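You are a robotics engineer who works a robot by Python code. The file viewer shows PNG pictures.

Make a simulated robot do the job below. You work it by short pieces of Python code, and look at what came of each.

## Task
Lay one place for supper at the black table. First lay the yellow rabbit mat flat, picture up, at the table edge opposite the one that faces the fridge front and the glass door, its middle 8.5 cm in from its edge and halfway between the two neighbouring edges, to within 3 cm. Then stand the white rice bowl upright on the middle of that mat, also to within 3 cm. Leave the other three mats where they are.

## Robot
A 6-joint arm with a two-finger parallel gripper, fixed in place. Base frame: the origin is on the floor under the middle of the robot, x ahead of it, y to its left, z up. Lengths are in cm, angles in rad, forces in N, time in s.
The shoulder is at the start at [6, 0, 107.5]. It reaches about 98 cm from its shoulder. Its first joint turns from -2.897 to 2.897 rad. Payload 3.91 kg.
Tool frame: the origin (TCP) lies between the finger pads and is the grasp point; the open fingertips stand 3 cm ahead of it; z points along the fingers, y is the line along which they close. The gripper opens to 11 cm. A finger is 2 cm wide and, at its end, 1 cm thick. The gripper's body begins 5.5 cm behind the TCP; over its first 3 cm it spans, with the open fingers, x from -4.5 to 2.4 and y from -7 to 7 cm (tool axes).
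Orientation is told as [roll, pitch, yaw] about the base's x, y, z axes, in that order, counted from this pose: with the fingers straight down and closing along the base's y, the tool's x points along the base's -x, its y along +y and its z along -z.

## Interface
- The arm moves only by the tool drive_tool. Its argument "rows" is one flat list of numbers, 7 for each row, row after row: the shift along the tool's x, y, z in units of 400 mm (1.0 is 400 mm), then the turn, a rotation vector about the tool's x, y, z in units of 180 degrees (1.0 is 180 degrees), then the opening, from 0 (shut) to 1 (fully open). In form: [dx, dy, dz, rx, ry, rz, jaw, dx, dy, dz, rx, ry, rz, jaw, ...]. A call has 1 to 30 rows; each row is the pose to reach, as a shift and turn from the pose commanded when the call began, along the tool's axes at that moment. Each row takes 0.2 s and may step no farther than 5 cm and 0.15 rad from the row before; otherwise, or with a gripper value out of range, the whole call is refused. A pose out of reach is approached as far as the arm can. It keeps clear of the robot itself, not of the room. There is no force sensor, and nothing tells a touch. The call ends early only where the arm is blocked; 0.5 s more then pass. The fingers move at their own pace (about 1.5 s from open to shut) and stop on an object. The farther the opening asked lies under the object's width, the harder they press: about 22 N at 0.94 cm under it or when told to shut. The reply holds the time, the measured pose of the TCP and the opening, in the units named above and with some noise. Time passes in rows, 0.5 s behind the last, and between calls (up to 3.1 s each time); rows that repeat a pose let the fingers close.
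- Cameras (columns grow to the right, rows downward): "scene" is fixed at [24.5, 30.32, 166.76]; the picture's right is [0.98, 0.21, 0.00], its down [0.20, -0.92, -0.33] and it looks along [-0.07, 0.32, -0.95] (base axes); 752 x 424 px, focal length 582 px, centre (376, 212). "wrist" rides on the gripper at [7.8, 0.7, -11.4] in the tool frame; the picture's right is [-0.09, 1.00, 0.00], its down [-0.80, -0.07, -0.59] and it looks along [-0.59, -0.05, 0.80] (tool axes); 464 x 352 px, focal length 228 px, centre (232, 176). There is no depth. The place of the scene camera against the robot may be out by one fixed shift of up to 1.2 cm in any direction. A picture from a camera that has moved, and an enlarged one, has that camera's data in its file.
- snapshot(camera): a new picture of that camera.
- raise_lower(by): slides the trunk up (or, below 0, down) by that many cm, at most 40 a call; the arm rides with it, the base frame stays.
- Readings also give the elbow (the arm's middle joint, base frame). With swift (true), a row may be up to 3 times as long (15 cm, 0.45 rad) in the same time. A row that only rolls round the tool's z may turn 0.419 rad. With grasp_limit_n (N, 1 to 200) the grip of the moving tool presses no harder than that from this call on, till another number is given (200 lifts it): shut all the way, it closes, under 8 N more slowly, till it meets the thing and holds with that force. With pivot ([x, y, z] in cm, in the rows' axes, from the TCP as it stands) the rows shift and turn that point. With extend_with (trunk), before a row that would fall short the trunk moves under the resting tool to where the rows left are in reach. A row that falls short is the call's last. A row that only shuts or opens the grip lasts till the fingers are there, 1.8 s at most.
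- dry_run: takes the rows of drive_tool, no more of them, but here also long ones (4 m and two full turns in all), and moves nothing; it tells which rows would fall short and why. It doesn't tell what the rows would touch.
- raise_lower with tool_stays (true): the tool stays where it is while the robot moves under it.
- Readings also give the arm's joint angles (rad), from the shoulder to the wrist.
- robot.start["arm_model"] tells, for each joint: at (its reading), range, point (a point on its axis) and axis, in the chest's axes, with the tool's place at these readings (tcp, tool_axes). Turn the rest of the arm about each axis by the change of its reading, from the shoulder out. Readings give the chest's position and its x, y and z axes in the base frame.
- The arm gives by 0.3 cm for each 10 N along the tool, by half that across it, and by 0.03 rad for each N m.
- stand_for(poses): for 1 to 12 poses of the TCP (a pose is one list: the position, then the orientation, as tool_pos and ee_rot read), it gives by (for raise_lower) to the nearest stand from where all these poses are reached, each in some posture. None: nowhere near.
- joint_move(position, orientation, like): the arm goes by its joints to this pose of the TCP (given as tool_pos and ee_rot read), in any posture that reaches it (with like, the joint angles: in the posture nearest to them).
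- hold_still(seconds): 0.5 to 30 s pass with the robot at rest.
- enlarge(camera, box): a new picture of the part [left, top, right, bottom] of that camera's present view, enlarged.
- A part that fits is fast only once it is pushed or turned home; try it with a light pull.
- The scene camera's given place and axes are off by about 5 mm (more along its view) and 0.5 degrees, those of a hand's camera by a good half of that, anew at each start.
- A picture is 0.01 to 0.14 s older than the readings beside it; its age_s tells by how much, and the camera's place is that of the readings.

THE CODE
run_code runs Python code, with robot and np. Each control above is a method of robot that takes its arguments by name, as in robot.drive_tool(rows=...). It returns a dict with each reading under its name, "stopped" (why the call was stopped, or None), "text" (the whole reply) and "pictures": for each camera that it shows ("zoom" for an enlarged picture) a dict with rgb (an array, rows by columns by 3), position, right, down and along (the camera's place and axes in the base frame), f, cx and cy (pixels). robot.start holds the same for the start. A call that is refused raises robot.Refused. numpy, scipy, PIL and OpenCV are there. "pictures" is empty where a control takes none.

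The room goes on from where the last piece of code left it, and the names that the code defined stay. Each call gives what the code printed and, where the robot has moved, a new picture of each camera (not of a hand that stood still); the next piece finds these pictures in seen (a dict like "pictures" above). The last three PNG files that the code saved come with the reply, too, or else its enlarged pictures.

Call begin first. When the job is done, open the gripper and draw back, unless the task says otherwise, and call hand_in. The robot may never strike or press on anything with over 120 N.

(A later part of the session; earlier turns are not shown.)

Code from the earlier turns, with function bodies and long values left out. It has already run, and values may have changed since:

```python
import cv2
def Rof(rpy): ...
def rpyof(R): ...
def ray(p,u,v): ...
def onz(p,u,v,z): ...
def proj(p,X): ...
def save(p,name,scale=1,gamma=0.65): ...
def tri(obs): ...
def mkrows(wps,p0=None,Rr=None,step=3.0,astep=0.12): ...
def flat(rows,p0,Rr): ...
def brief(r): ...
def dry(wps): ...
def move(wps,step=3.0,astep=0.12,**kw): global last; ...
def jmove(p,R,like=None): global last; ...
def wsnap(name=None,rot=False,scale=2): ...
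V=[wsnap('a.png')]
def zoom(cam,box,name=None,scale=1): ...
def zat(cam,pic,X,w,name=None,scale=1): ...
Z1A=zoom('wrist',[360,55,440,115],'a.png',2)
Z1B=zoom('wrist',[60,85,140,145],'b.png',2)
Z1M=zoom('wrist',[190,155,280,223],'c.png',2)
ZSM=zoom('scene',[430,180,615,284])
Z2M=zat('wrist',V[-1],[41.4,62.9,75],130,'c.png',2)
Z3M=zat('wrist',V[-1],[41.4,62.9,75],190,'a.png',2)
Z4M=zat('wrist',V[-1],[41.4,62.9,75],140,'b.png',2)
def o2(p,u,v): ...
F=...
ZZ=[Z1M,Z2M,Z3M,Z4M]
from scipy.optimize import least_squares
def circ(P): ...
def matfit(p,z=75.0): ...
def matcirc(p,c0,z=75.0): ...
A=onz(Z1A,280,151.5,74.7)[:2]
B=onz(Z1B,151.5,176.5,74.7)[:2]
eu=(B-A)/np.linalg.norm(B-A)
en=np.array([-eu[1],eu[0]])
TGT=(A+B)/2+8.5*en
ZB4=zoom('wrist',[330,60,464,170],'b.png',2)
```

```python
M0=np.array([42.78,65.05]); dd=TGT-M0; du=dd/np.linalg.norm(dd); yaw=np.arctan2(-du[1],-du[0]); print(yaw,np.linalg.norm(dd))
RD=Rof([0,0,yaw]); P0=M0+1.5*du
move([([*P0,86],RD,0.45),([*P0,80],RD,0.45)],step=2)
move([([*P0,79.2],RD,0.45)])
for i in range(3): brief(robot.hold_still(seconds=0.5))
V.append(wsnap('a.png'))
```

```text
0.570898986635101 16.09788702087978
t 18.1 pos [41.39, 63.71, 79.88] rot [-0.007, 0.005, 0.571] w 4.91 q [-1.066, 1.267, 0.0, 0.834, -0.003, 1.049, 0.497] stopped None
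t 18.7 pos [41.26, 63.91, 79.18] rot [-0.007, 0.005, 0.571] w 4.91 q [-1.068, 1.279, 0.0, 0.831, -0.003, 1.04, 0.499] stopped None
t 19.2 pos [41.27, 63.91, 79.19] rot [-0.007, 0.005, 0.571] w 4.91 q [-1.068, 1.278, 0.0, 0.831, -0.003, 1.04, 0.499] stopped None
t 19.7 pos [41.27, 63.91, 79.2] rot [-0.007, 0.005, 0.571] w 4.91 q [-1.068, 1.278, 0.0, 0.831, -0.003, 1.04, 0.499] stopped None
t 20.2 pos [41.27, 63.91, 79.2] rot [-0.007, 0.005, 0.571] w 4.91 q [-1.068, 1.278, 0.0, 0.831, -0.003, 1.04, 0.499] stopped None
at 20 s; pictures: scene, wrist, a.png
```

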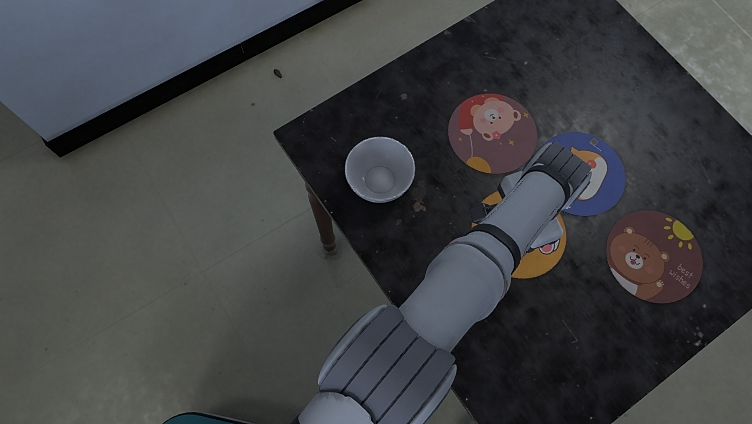

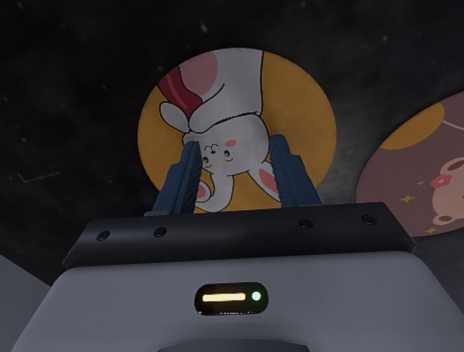

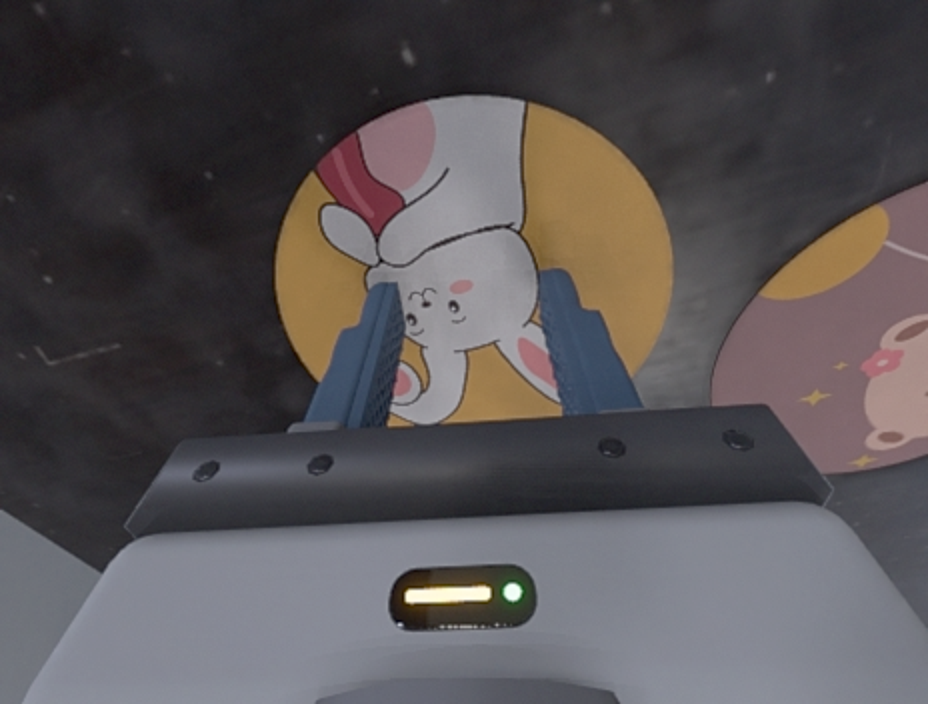

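```python
print(matcirc(V[-1],[42,64]))
for z in np.arange(78.8,77.3,-0.2):
    print(round(z,2),end=' '); r=move([([*P0,z],RD,0.45)])
    if r['tool_pos'][2]-z>0.2: break
```

```text
(array([42.94270059, 65.12577157,  7.75989595]), np.float64(0.020102518508455347))
78.8 t 20.7 pos [41.25, 63.93, 78.89] rot [-0.007, 0.005, 0.571] w 4.91 q [-1.068, 1.286, 0.0, 0.826, -0.003, 1.038, 0.499] stopped None
78.6 t 21.3 pos [41.19, 63.88, 78.58] rot [-0.007, 0.005, 0.571] w 4.91 q [-1.068, 1.293, 0.0, 0.817, -0.003, 1.04, 0.499] stopped None
78.4 t 21.9 pos [41.25, 64.05, 78.47] rot [-0.007, 0.005, 0.571] w 4.91 q [-1.068, 1.297, 0.0, 0.813, -0.003, 1.038, 0.499] stopped None
78.2 t 22.5 pos [41.3, 64.11, 78.23] rot [-0.007, 0.005, 0.571] w 4.91 q [-1.068, 1.3, 0.0, 0.81, -0.003, 1.038, 0.499] stopped None
78.0 t 23.0 pos [41.27, 64.01, 77.97] rot [-0.007, 0.005, 0.571] w 4.91 q [-1.068, 1.306, 0.0, 0.806, -0.003, 1.038, 0.499] stopped None
77.8 t 23.5 pos [41.31, 63.98, 77.82] rot [-0.007, 0.005, 0.571] w 4.91 q [-1.066, 1.307, 0.0, 0.808, -0.003, 1.033, 0.497] stopped None
77.6 t 24.0 pos [41.33, 63.97, 77.8] rot [-0.006, 0.007, 0.569] w 4.9 q [-1.066, 1.309, 0.0, 0.808, -0.002, 1.031, 0.497] stopped None
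at 24 s; pictures: scene, wrist
```

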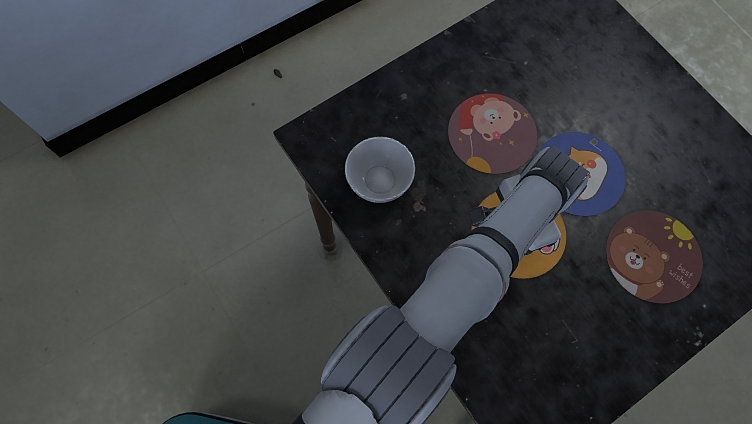

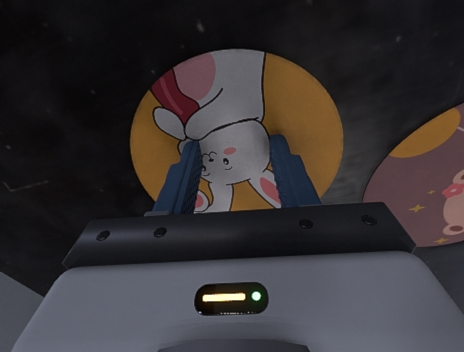

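```python
ZP=77.55
move([([*(P0+3*du),ZP],RD,0.45)],step=0.4)
p=wsnap('a.png'); print(matcirc(p,M0+3*du,74.85), M0+3*du)
zoom('scene',[440,90,720,310],'b.png',1.5);
```

```text
t 26.0 pos [38.82, 62.49, 77.86] rot [-0.001, 0.001, 0.569] w 4.9 q [-1.087, 1.222, 0.0, 1.0, -0.002, 0.922, 0.52] stopped None
(array([40.93652632, 63.90549918,  7.7996113 ]), np.float64(0.014021033824413998)) [40.25575346 63.42883394]
at 26 s; pictures: scene, wrist, a.png, b.png
```

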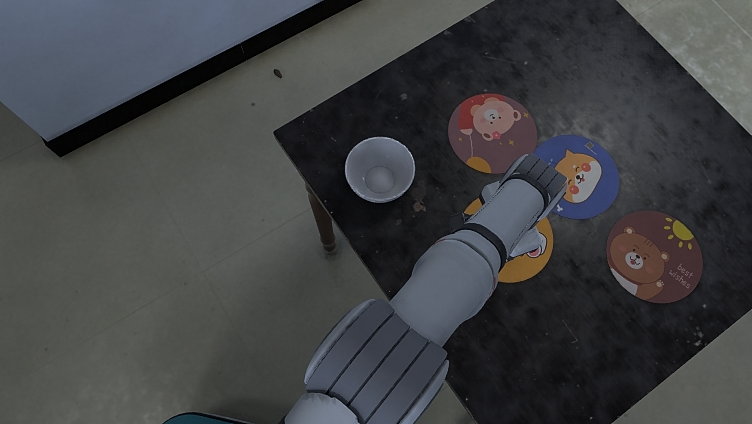

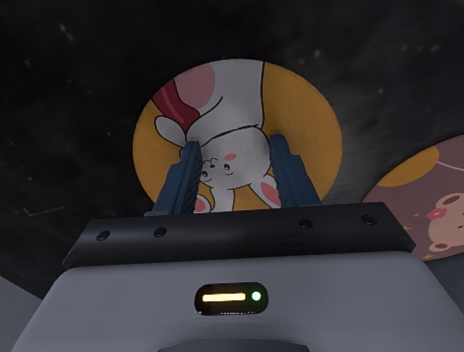

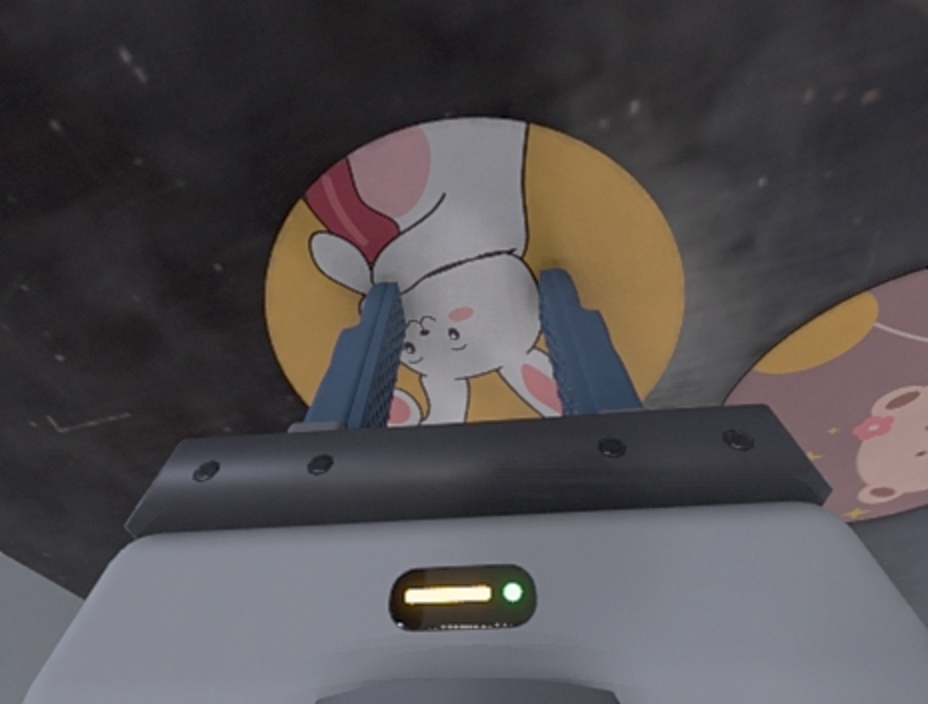

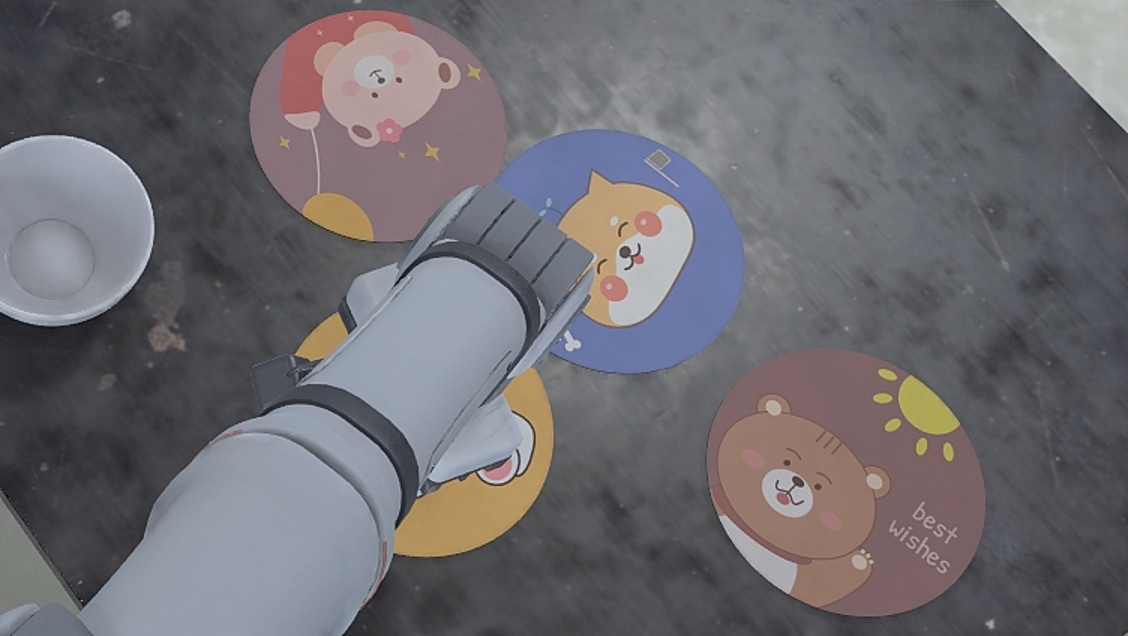

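```python
P1=P0+3*du
move([([*P1,79.5],RD,0.45)],step=0.7)
move([([41,63,90],RD,1)],step=2.5)
robot.hold_still(seconds=1)
p=wsnap('a.png'); print(matcirc(p,M0+3*du,74.85))
zat('wrist',p,[45,71,75],150,'b.png',2);
move([([24,46,96],RD,1)])
ZS2=zoom('scene',[480,160,605,230],'c.png',1.5)
```

```text
t 27.0 pos [38.89, 62.42, 79.55] rot [-0.003, 0.004, 0.57] w 4.91 q [-1.087, 1.189, 0.0, 1.018, -0.002, 0.941, 0.518] stopped None
t 28.5 pos [40.89, 62.75, 89.99] rot [-0.001, 0.004, 0.57] w 11.01 q [-1.065, 1.073, 0.0, 0.951, -0.002, 1.119, 0.496] stopped None
(array([40.88174499, 64.08267947,  7.86983945]), np.float64(0.03066037921114395))
t 31.7 pos [23.69, 45.86, 96.13] rot [-0.002, 0.0, 0.569] w 11.01 q [-1.203, 0.471, 0.0, 1.932, -0.002, 0.74, 0.637] stopped None
at 32 s; pictures: scene, wrist, a.png, b.png, c.png
```

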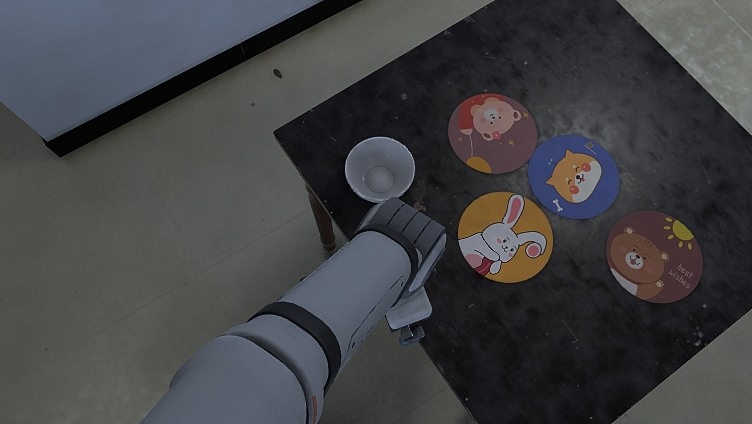

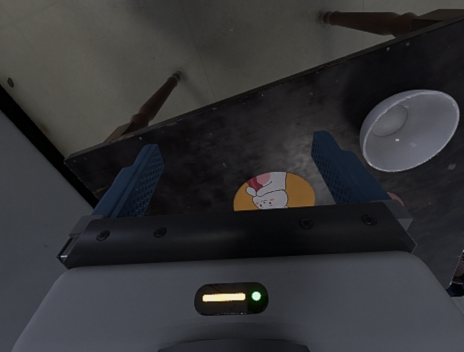

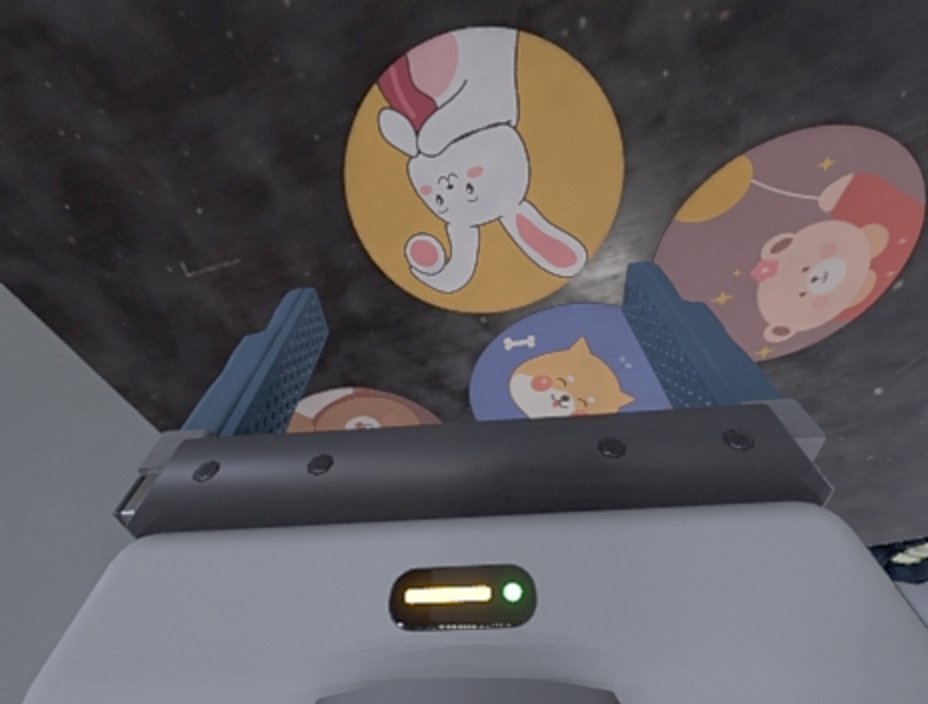

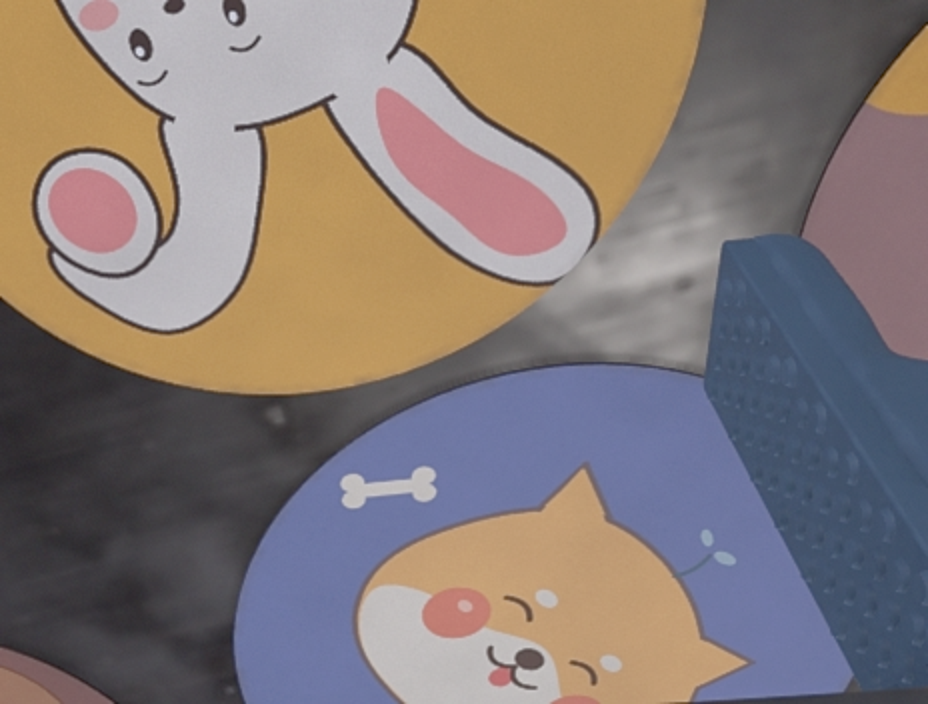

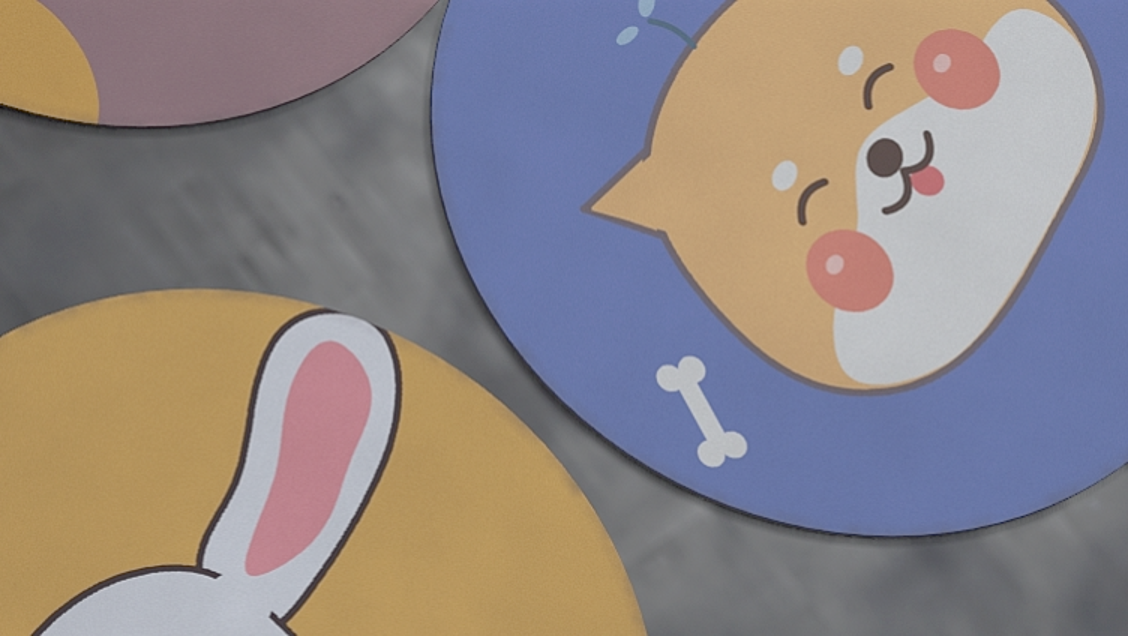

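```python
M1=np.array([40.9,63.95]); dd=TGT-M1; du=dd/np.linalg.norm(dd); print(np.linalg.norm(dd))
P=M1-0.5*du+np.array([0.2,0.25])
move([([*P,86],RD,0.45),([*P,79.5],RD,0.45)],step=2)
move([([*P,78.2],RD,0.45)],step=0.5)
move([([*P,77.55],RD,0.45)],step=0.2)
p=wsnap(); c,_=matcirc(p,M1,74.85); print(c)
for i in range(2):
    P=P+4*du
    move([([*P,77.55],RD,0.45)],step=0.4)
    p=wsnap('a.png'); c,e=matcirc(p,c[:2]+3*du,74.85); print(c,e,'left',TGT-c[:2])
```

```text
13.921891631752233
t 35.7 pos [41.3, 64.17, 79.47] rot [-0.002, 0.005, 0.568] w 4.91 q [-1.068, 1.286, 0.0, 0.808, -0.002, 1.054, 0.501] stopped None
t 36.6 pos [41.39, 64.32, 78.26] rot [-0.002, 0.004, 0.568] w 4.91 q [-1.068, 1.309, 0.0, 0.794, -0.002, 1.044, 0.499] stopped None
t 37.6 pos [41.29, 64.16, 77.7] rot [-0.001, 0.004, 0.568] w 4.87 q [-1.068, 1.316, 0.0, 0.792, 0.0, 1.037, 0.497] stopped None
[40.80821129 63.82161482  7.82467562]
t 40.2 pos [38.03, 62.17, 77.83] rot [0.0, 0.0, 0.567] w 4.87 q [-1.096, 1.203, 0.0, 1.042, -0.002, 0.897, 0.529] stopped None
[38.54148951 62.61307207  7.80798516] 0.02301281904865249 left [-9.30650138 -6.26218812]
t 42.7 pos [34.64, 59.9, 77.79] rot [0.0, 0.0, 0.567] w 4.87 q [-1.126, 1.114, 0.0, 1.243, -0.002, 0.784, 0.559] stopped None
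[35.70957044 60.71964978  7.78434294] 0.017993023632056904 left [-6.4745823  -4.36876583]
at 43 s; pictures: scene, wrist, a.png
```

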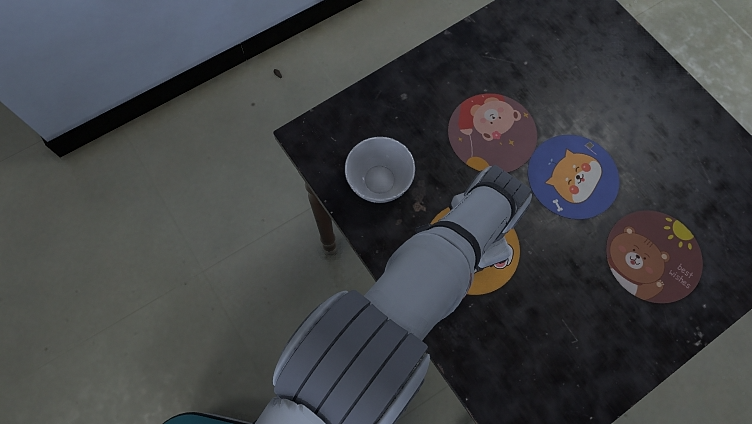

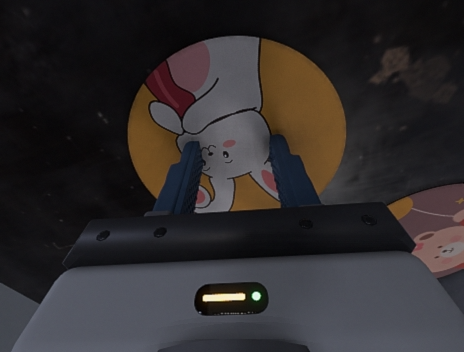

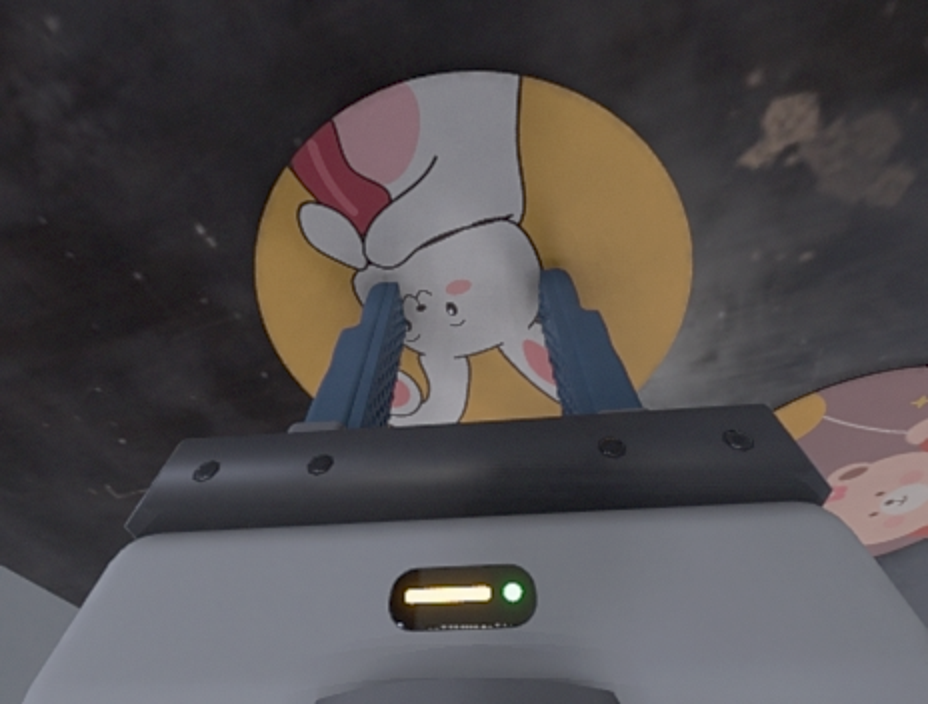

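```python
for i in range(5):
    left=TGT-c[:2]; n=np.linalg.norm(left)
    if n<0.25: break
    stp=left/n*min(n,4); P=P+stp
    move([([*P,77.5],RD,0.45)],step=0.4)
    p=wsnap(); c,e=matcirc(p,c[:2]+stp*0.85,74.85); print(c,e,'left',TGT-c[:2])
move([([*P,79.5],RD,0.45)],step=0.6)
move([([*P,90],RD,0.45),([25,52,112],Rof([0,0.15,0.82]),1)])
robot.hold_still(seconds=1)
V.append(wsnap('a.png'))
Z5M=zat('wrist',V[-1],[*TGT,74.85],110,'b.png',2)
print(matcirc(Z5M,TGT,74.9),TGT)
```

```text
t 45.2 pos [31.36, 57.58, 77.78] rot [0.0, 0.0, 0.567] w 4.92 q [-1.157, 1.044, 0.0, 1.407, -0.002, 0.691, 0.59] stopped None
[32.60772037 58.85401692  7.80296995] 0.014248186519687955 left [-3.37273224 -2.50313297]
t 47.6 pos [28.18, 55.41, 77.74] rot [0.0, 0.0, 0.567] w 4.9 q [-1.19, 0.986, 0.0, 1.548, -0.002, 0.607, 0.625] stopped None
[28.03024346 56.97937497  6.0570731 ] 0.3533069836704934 left [ 1.20474467 -0.62849102]
t 48.7 pos [29.11, 54.66, 77.79] rot [0.0, 0.006, 0.573] w 4.9 q [-1.171, 0.983, 0.0, 1.557, 0.005, 0.607, 0.595] stopped None
[30.4871235  56.26018554  7.79024572] 0.017594926347696216 left [-1.25213536  0.09069841]
t 49.8 pos [28.03, 54.74, 77.85] rot [0.0, 0.001, 0.566] w 4.88 q [-1.189, 0.974, 0.0, 1.576, -0.002, 0.592, 0.623] stopped None
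[29.90817555 56.24478951  7.7912888 ] 0.020157580170218736 left [-0.67318742  0.10609444]
t 50.6 pos [27.48, 54.9, 77.85] rot [-0.002, 0.001, 0.566] w 4.83 q [-1.199, 0.972, 0.0, 1.581, -0.002, 0.588, 0.635] stopped None
[29.3309391  56.3084135   7.82085764] 0.015794254567284227 left [-0.09595096  0.04247045]
t 51.8 pos [27.42, 55.01, 79.63] rot [-0.003, 0.003, 0.568] w 4.91 q [-1.199, 0.939, 0.0, 1.585, 0.0, 0.623, 0.632] stopped None
t 54.7 pos [24.92, 51.91, 112.3] rot [0.001, 0.154, 0.819] w 11.0 q [-1.203, 0.487, 0.0, 1.419, 0.058, 1.379, 0.37] stopped None
(array([28.99824321, 56.41606175,  7.89138672]), np.float64(0.018788553279589948)) [29.23498813 56.35088395]
at 56 s; pictures: scene, wrist, a.png, b.png
```

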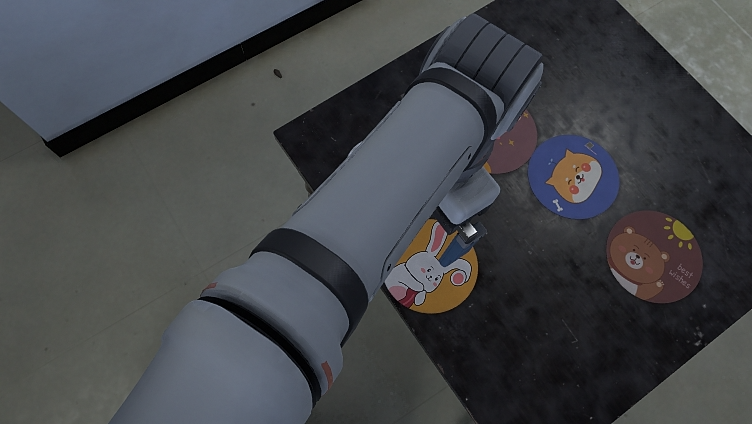

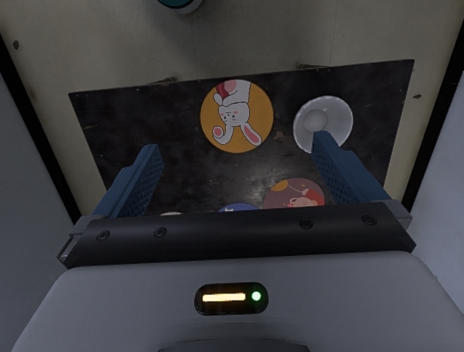

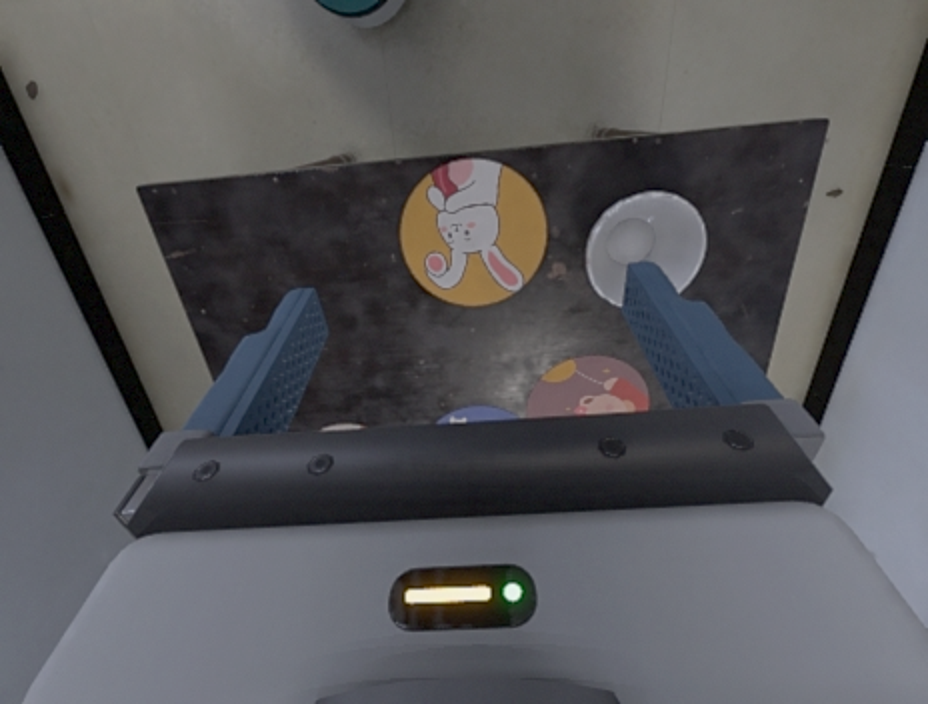

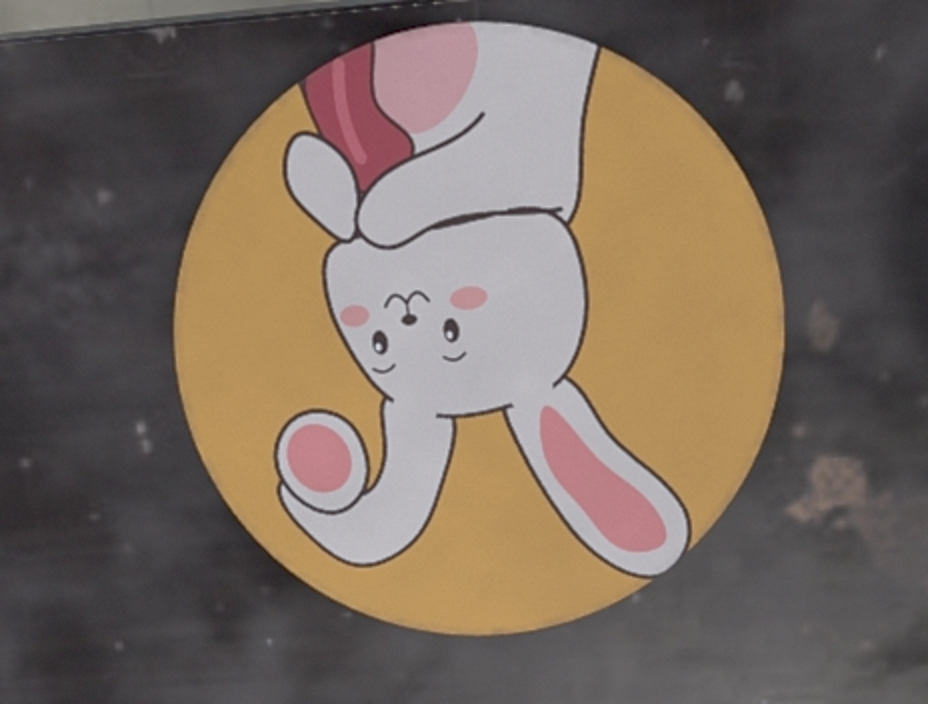

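```python
A2=onz(V[-1],828/2,119/2,74.65)[:2];B2=onz(V[-1],136/2,187/2,74.65)[:2]
print(A2,B2,(A2+B2)/2+8.5*en)
RB=Rof([0,0,0.82])
move([([18,69,98],RB,1)])
robot.hold_still(seconds=1)
V.append(wsnap())
ZB5=zat('wrist',V[-1],[18,69,80],150,'a.png',2)
move([([9,59,92],RB,1)])
robot.hold_still(seconds=1)
V.append(wsnap('c.png'))
ZB6=zat('wrist',V[-1],[18,69,79],170,'b.png',2)
```

```text
[-2.42249382 74.26344806] [48.85464541 26.55498133] [29.01666054 56.62236339]
t 57.7 pos [17.91, 68.82, 97.94] rot [-0.002, 0.009, 0.817] w 11.0 q [-1.398, 0.925, 0.0, 1.025, 0.003, 1.199, 0.583] stopped None
t 60.1 pos [8.94, 58.97, 92.09] rot [0.0, 0.007, 0.817] w 11.0 q [-1.52, 0.728, 0.0, 1.59, 0.005, 0.829, 0.702] stopped None
at 61 s; pictures: scene, wrist, a.png, c.png, b.png
```

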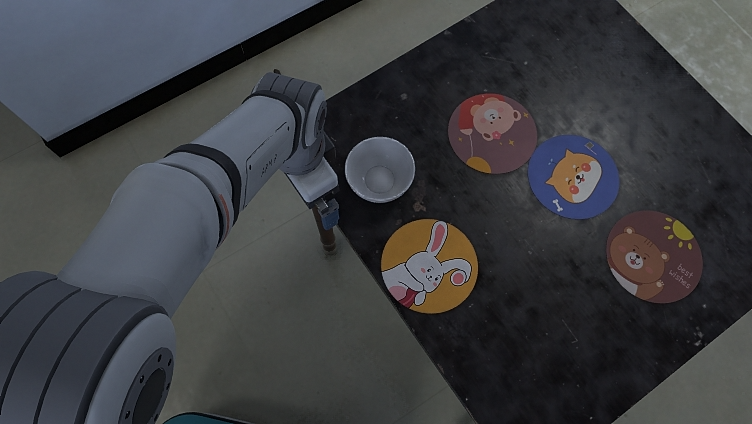

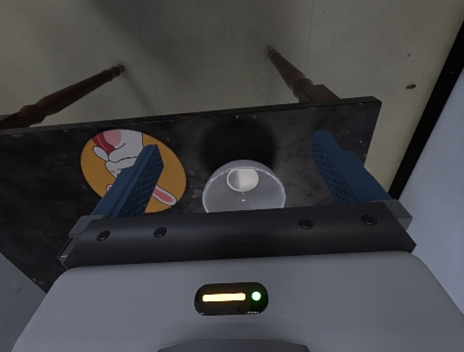

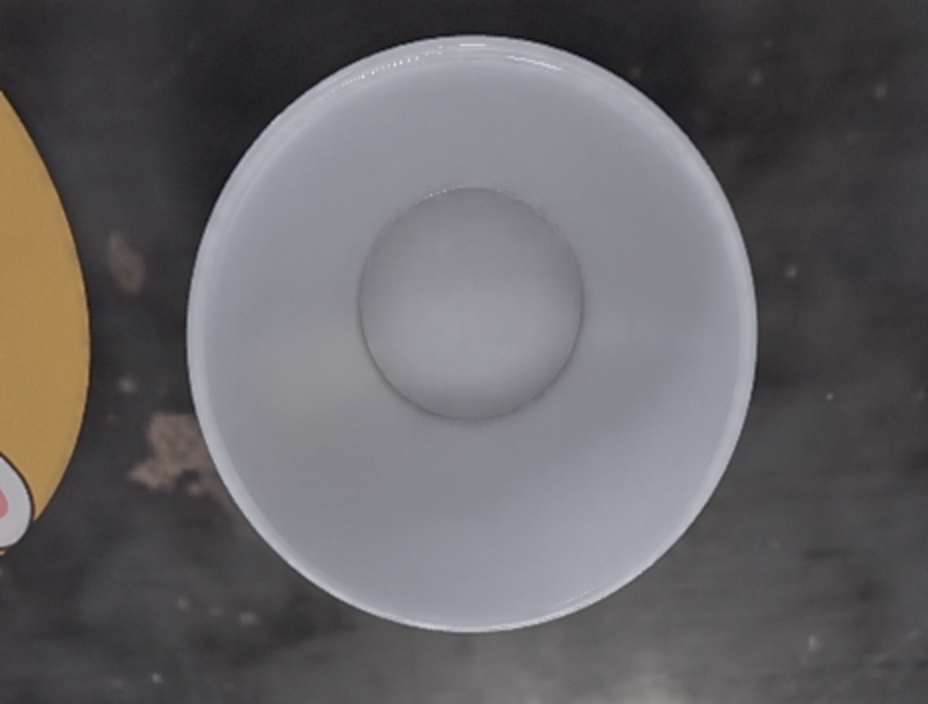

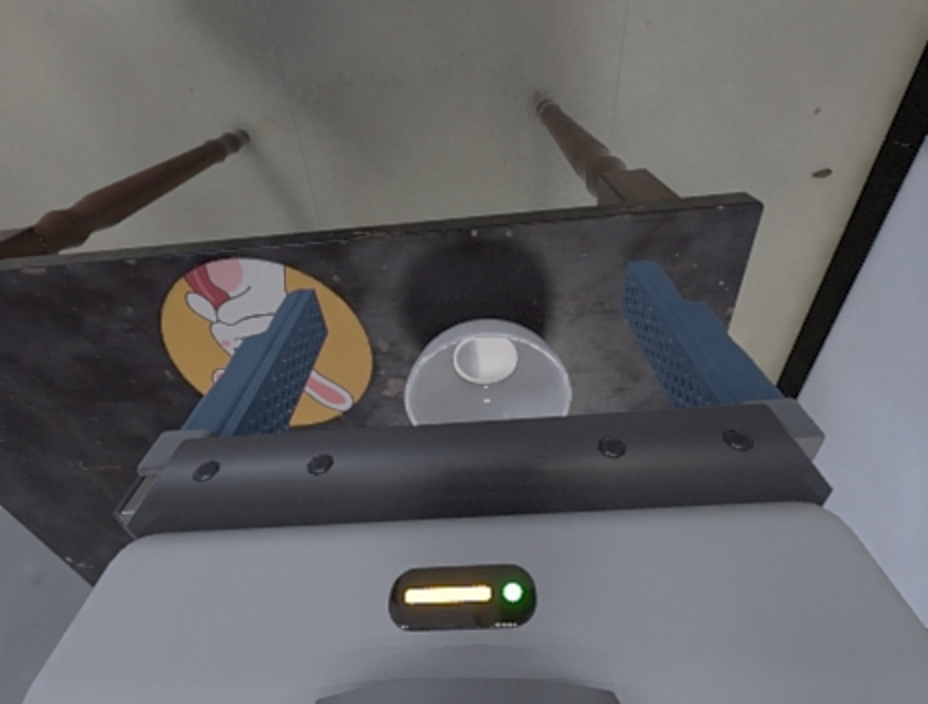

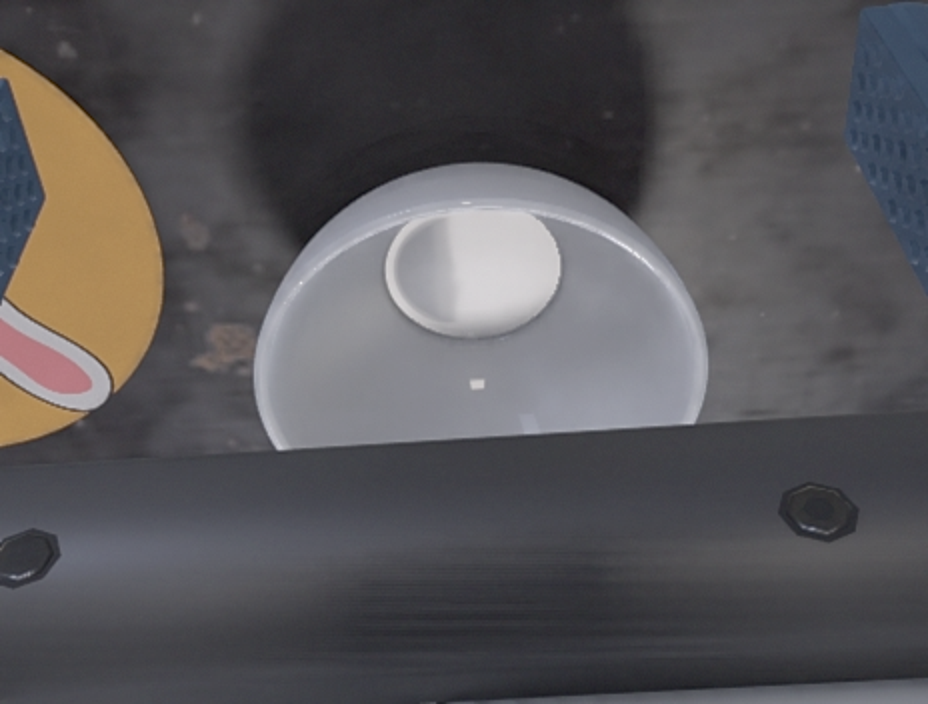

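```python
def fit3(obs,x0):
    def f(x):
        return np.array([np.linalg.norm(onz(p,u/2,v/2,x[2])[:2]-x[:2])-x[3] for p,l in obs for u,v in l])
    r=least_squares(f,x0); return np.round(r.x,2),np.round(f(r.x),2)
rim=[(ZB5,[(187,335),(757,335),(472,35),(475,632),(268,125),(680,545),(270,550)]),
(ZB6,[(254,370),(708,360),(475,199),(275,450),(696,424),(300,270),(650,250)]),
(ZB4,[(480,667),(285,500),(345,622),(800,545),(927,400),(800,64),(550,128),(380,283)])]
print(fit3(rim,[18,69,81,5.5]))
fl=[(ZB5,[(360,300),(583,300),(472,187),(472,420)]),(ZB6,[(385,268),(562,262),(478,338)]),(ZB4,[(595,255),(420,424),(530,186),(345,392),(540,365)])]
print(fit3(fl,[18,69,76,2.5]))
```

```text
(array([17.99, 69.3 , 80.28,  5.76]), array([ 0.03, -0.14,  0.04, -0.03,  0.08,  0.02,  0.09, -0.1 , -0.04,
        0.1 , -0.11, -0.05,  0.02,  0.1 ,  0.1 ,  0.02,  0.03,  0.08,
       -0.06, -0.04,  0.03, -0.16]))
(array([18.03, 69.35, 75.17,  2.56]), array([ 0.08, -0.05,  0.02, -0.04, -0.08,  0.01, -0.12,  0.04,  0.1 ,
       -0.04,  0.03,  0.04]))
at 61 s; pictures: none, as the robot has not moved
```

```python
BC=np.array([18.0,69.3])
zs=np.arange(80.3,74.6,-0.5)
print(np.round(zs,1))
for p,uv in [(ZB6,(478,162)),(ZB6,(370,190)),(ZB6,(600,200)),(ZB6,(320,232)),(ZB4,(261,430)),(ZB4,(400,175)),(ZB4,(560,90)),(ZB4,(690,61)),(ZB4,(275,500))]:
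    print(np.round([np.linalg.norm(onz(p,uv[0]/2,uv[1]/2,z)[:2]-BC) for z in zs],2))
move([([5,55,90],Rof([0,-0.35,0.82]),1)])
robot.hold_still(seconds=1)
V.append(wsnap('c.png'))
ZB7=zat('wrist',V[-1],[18,69,78],130,'b.png',2)
```

```text
[80.3 79.8 79.3 78.8 78.3 77.8 77.3 76.8 76.3 75.8 75.3 74.8]
[6.85 6.53 6.22 5.91 5.6  5.29 4.97 4.66 4.35 4.04 3.73 3.42]
[6.64 6.35 6.06 5.78 5.51 5.23 4.97 4.71 4.47 4.23 4.01 3.8 ]
[6.37 6.11 5.85 5.6  5.36 5.13 4.92 4.73 4.55 4.39 4.25 4.14]
[6.23 5.99 5.75 5.53 5.32 5.13 4.96 4.81 4.67 4.57 4.48 4.43]
[6.38 6.11 5.85 5.6  5.37 5.15 4.95 4.77 4.62 4.49 4.38 4.31]
[6.82 6.48 6.15 5.82 5.5  5.17 4.85 4.53 4.21 3.89 3.58 3.28]
[6.34 6.06 5.8  5.54 5.3  5.08 4.87 4.68 4.52 4.38 4.27 4.19]
[5.96 5.78 5.62 5.48 5.37 5.29 5.24 5.22 5.23 5.28 5.35 5.45]
[5.96 5.77 5.59 5.43 5.31 5.21 5.13 5.09 5.08 5.11 5.16 5.24]
t 62.1 pos [4.86, 55.14, 90.15] rot [-0.005, -0.344, 0.815] w 11.0 q [-1.689, 0.625, 0.0, 1.915, -0.632, 0.461, 1.426] stopped None
at 63 s; pictures: scene, wrist, c.png, b.png
```

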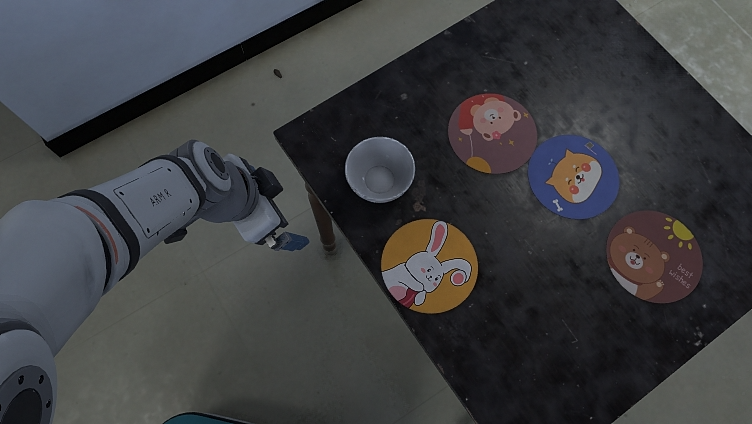

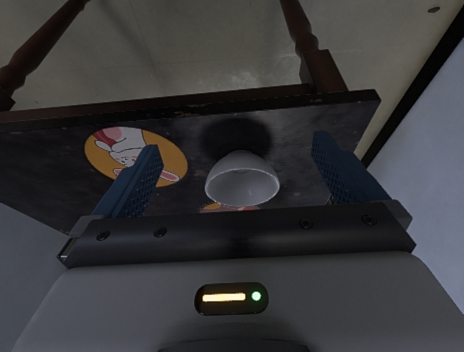

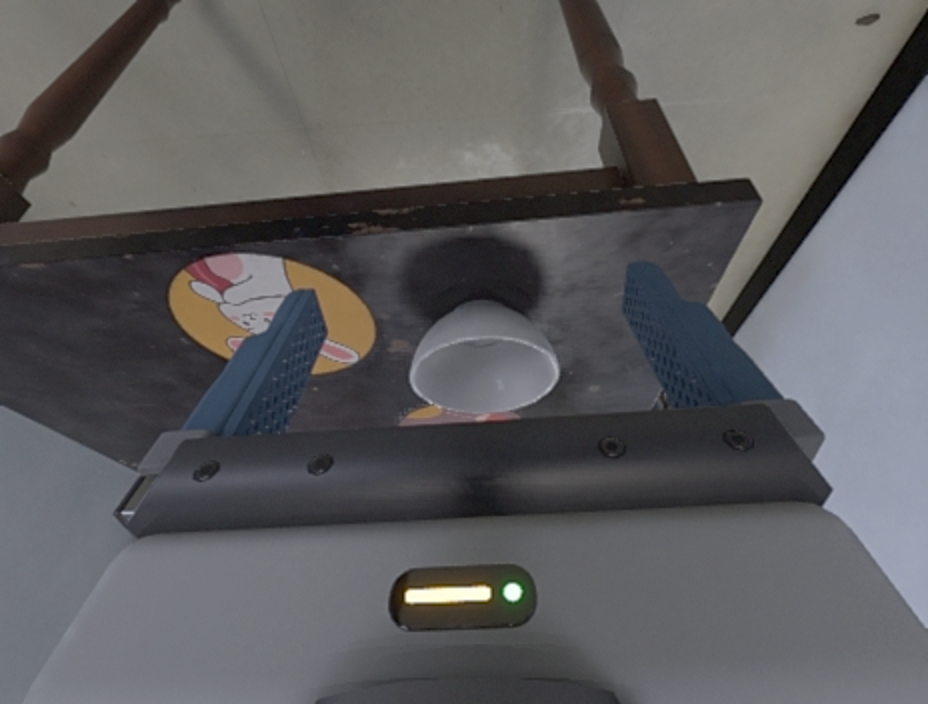

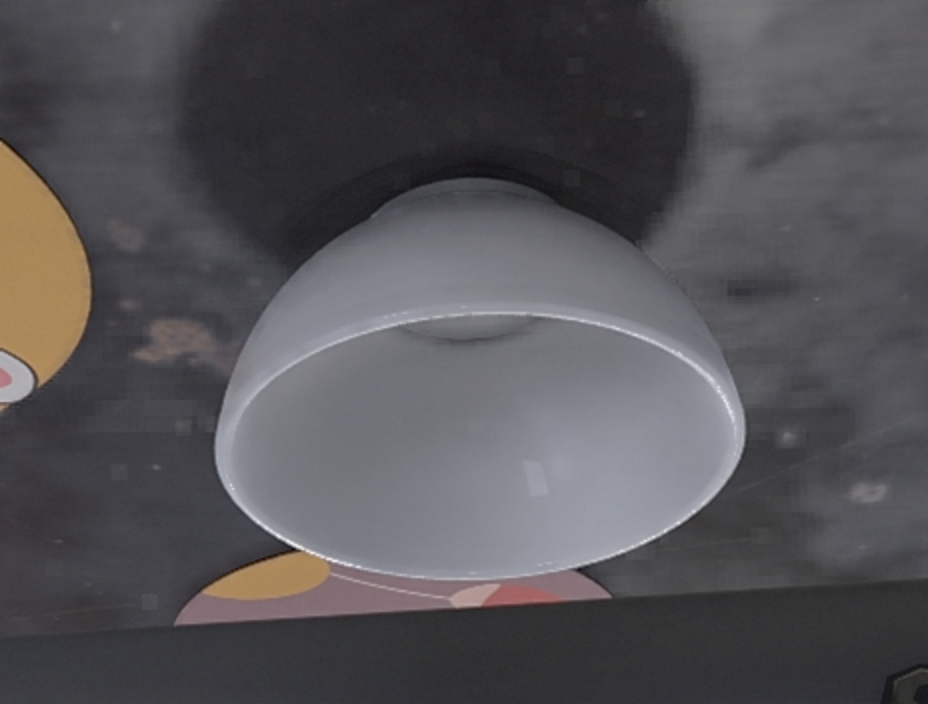

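```python
YB=0.82; RG=Rof([0.26,0,YB]); e=np.array([np.sin(YB),-np.cos(YB)]); tz=RG[:,2]
tip=np.array([*(BC+4.92*e),78.0]); G=tip-3*tz; print(G,tz)
off=np.array([0.1,0.1,0])
move([([10,58,94],RB,0.3),(G+off-10*tz,RG,0.3)],step=2.5)
move([(G+off-4*tz,RG,0.3)],step=1.2)
r=robot.hold_still(seconds=0.5); print(np.array(r['tool_pos'])-(G-4*tz))
p=wsnap('a.png')
zoom('scene',[310,110,490,230],'b.png',1.5);
```

```text
[22.1611276  65.41731425 80.89916993] [-0.18796337  0.1753858  -0.96638998]
t 65.5 pos [23.91, 63.52, 90.65] rot [0.253, 0.005, 0.816] w 3.36 q [-1.225, 0.86, 0.0, 1.391, 0.323, 0.819, 0.195] stopped None
t 66.9 pos [22.8, 64.78, 84.81] rot [0.252, 0.003, 0.816] w 3.36 q [-1.248, 0.967, 0.0, 1.354, 0.342, 0.747, 0.187] stopped None
[-0.1029811   0.04422897  0.08527015]
at 67 s; pictures: scene, wrist, a.png, b.png
```

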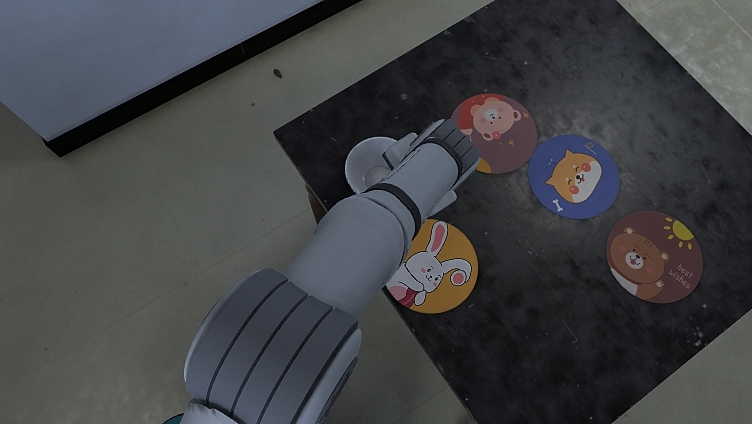

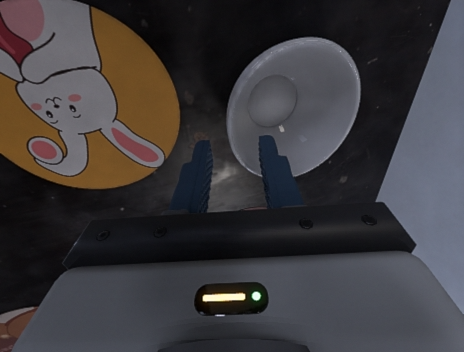

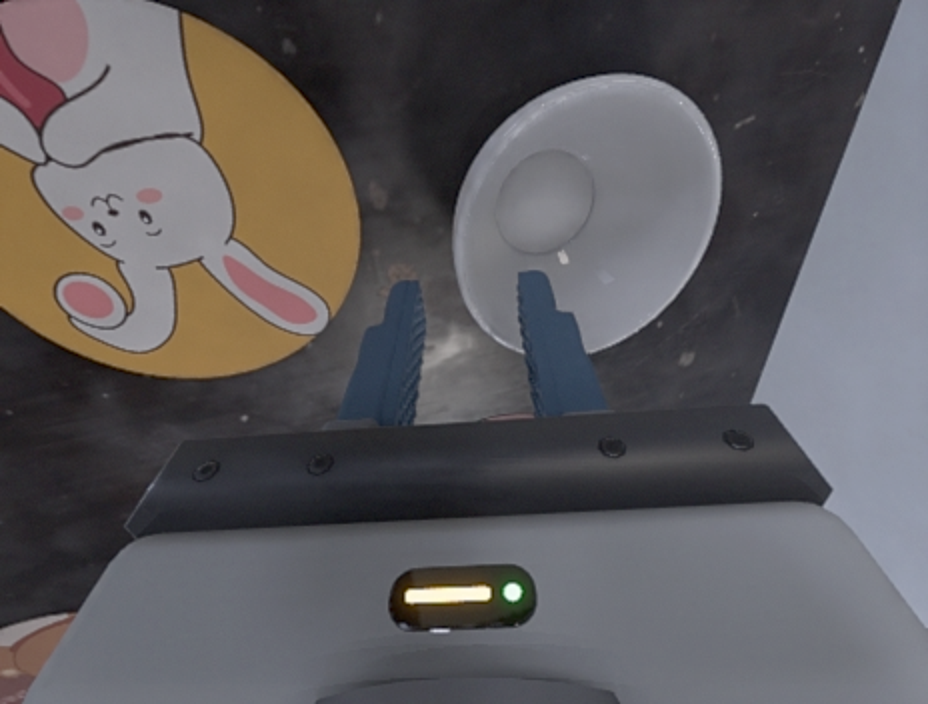

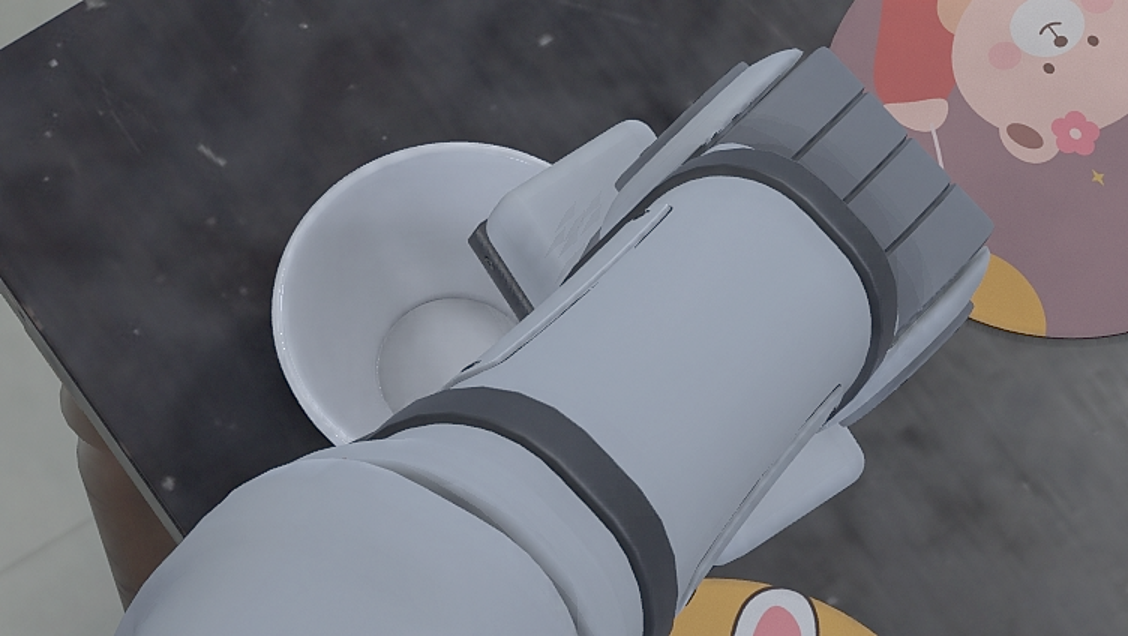

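```python
print(circ([onz(p,u/2,v/2,80.28) for u,v in [(456,250),(721,185),(620,73),(520,355),(660,313),(600,351),(510,115),(690,100)]]))
off=np.array([0.2,0.05,-0.1])
move([(G+off,RG,0.3)],step=0.7)
r=robot.hold_still(seconds=0.5); print(np.array(r['tool_pos'])-G)
p=wsnap('a.png')
zoom('wrist',[170,90,310,196],'b.png',2);
```

```text
(array([18.06981197, 69.22817918,  5.79854164]), np.float64(0.02194012144085411))
t 69.0 pos [22.03, 65.39, 80.83] rot [0.252, 0.005, 0.816] w 3.36 q [-1.262, 1.04, 0.0, 1.325, 0.36, 0.702, 0.178] stopped None
[-0.1211276  -0.04731425 -0.06916993]
at 69 s; pictures: scene, wrist, a.png, b.png
```

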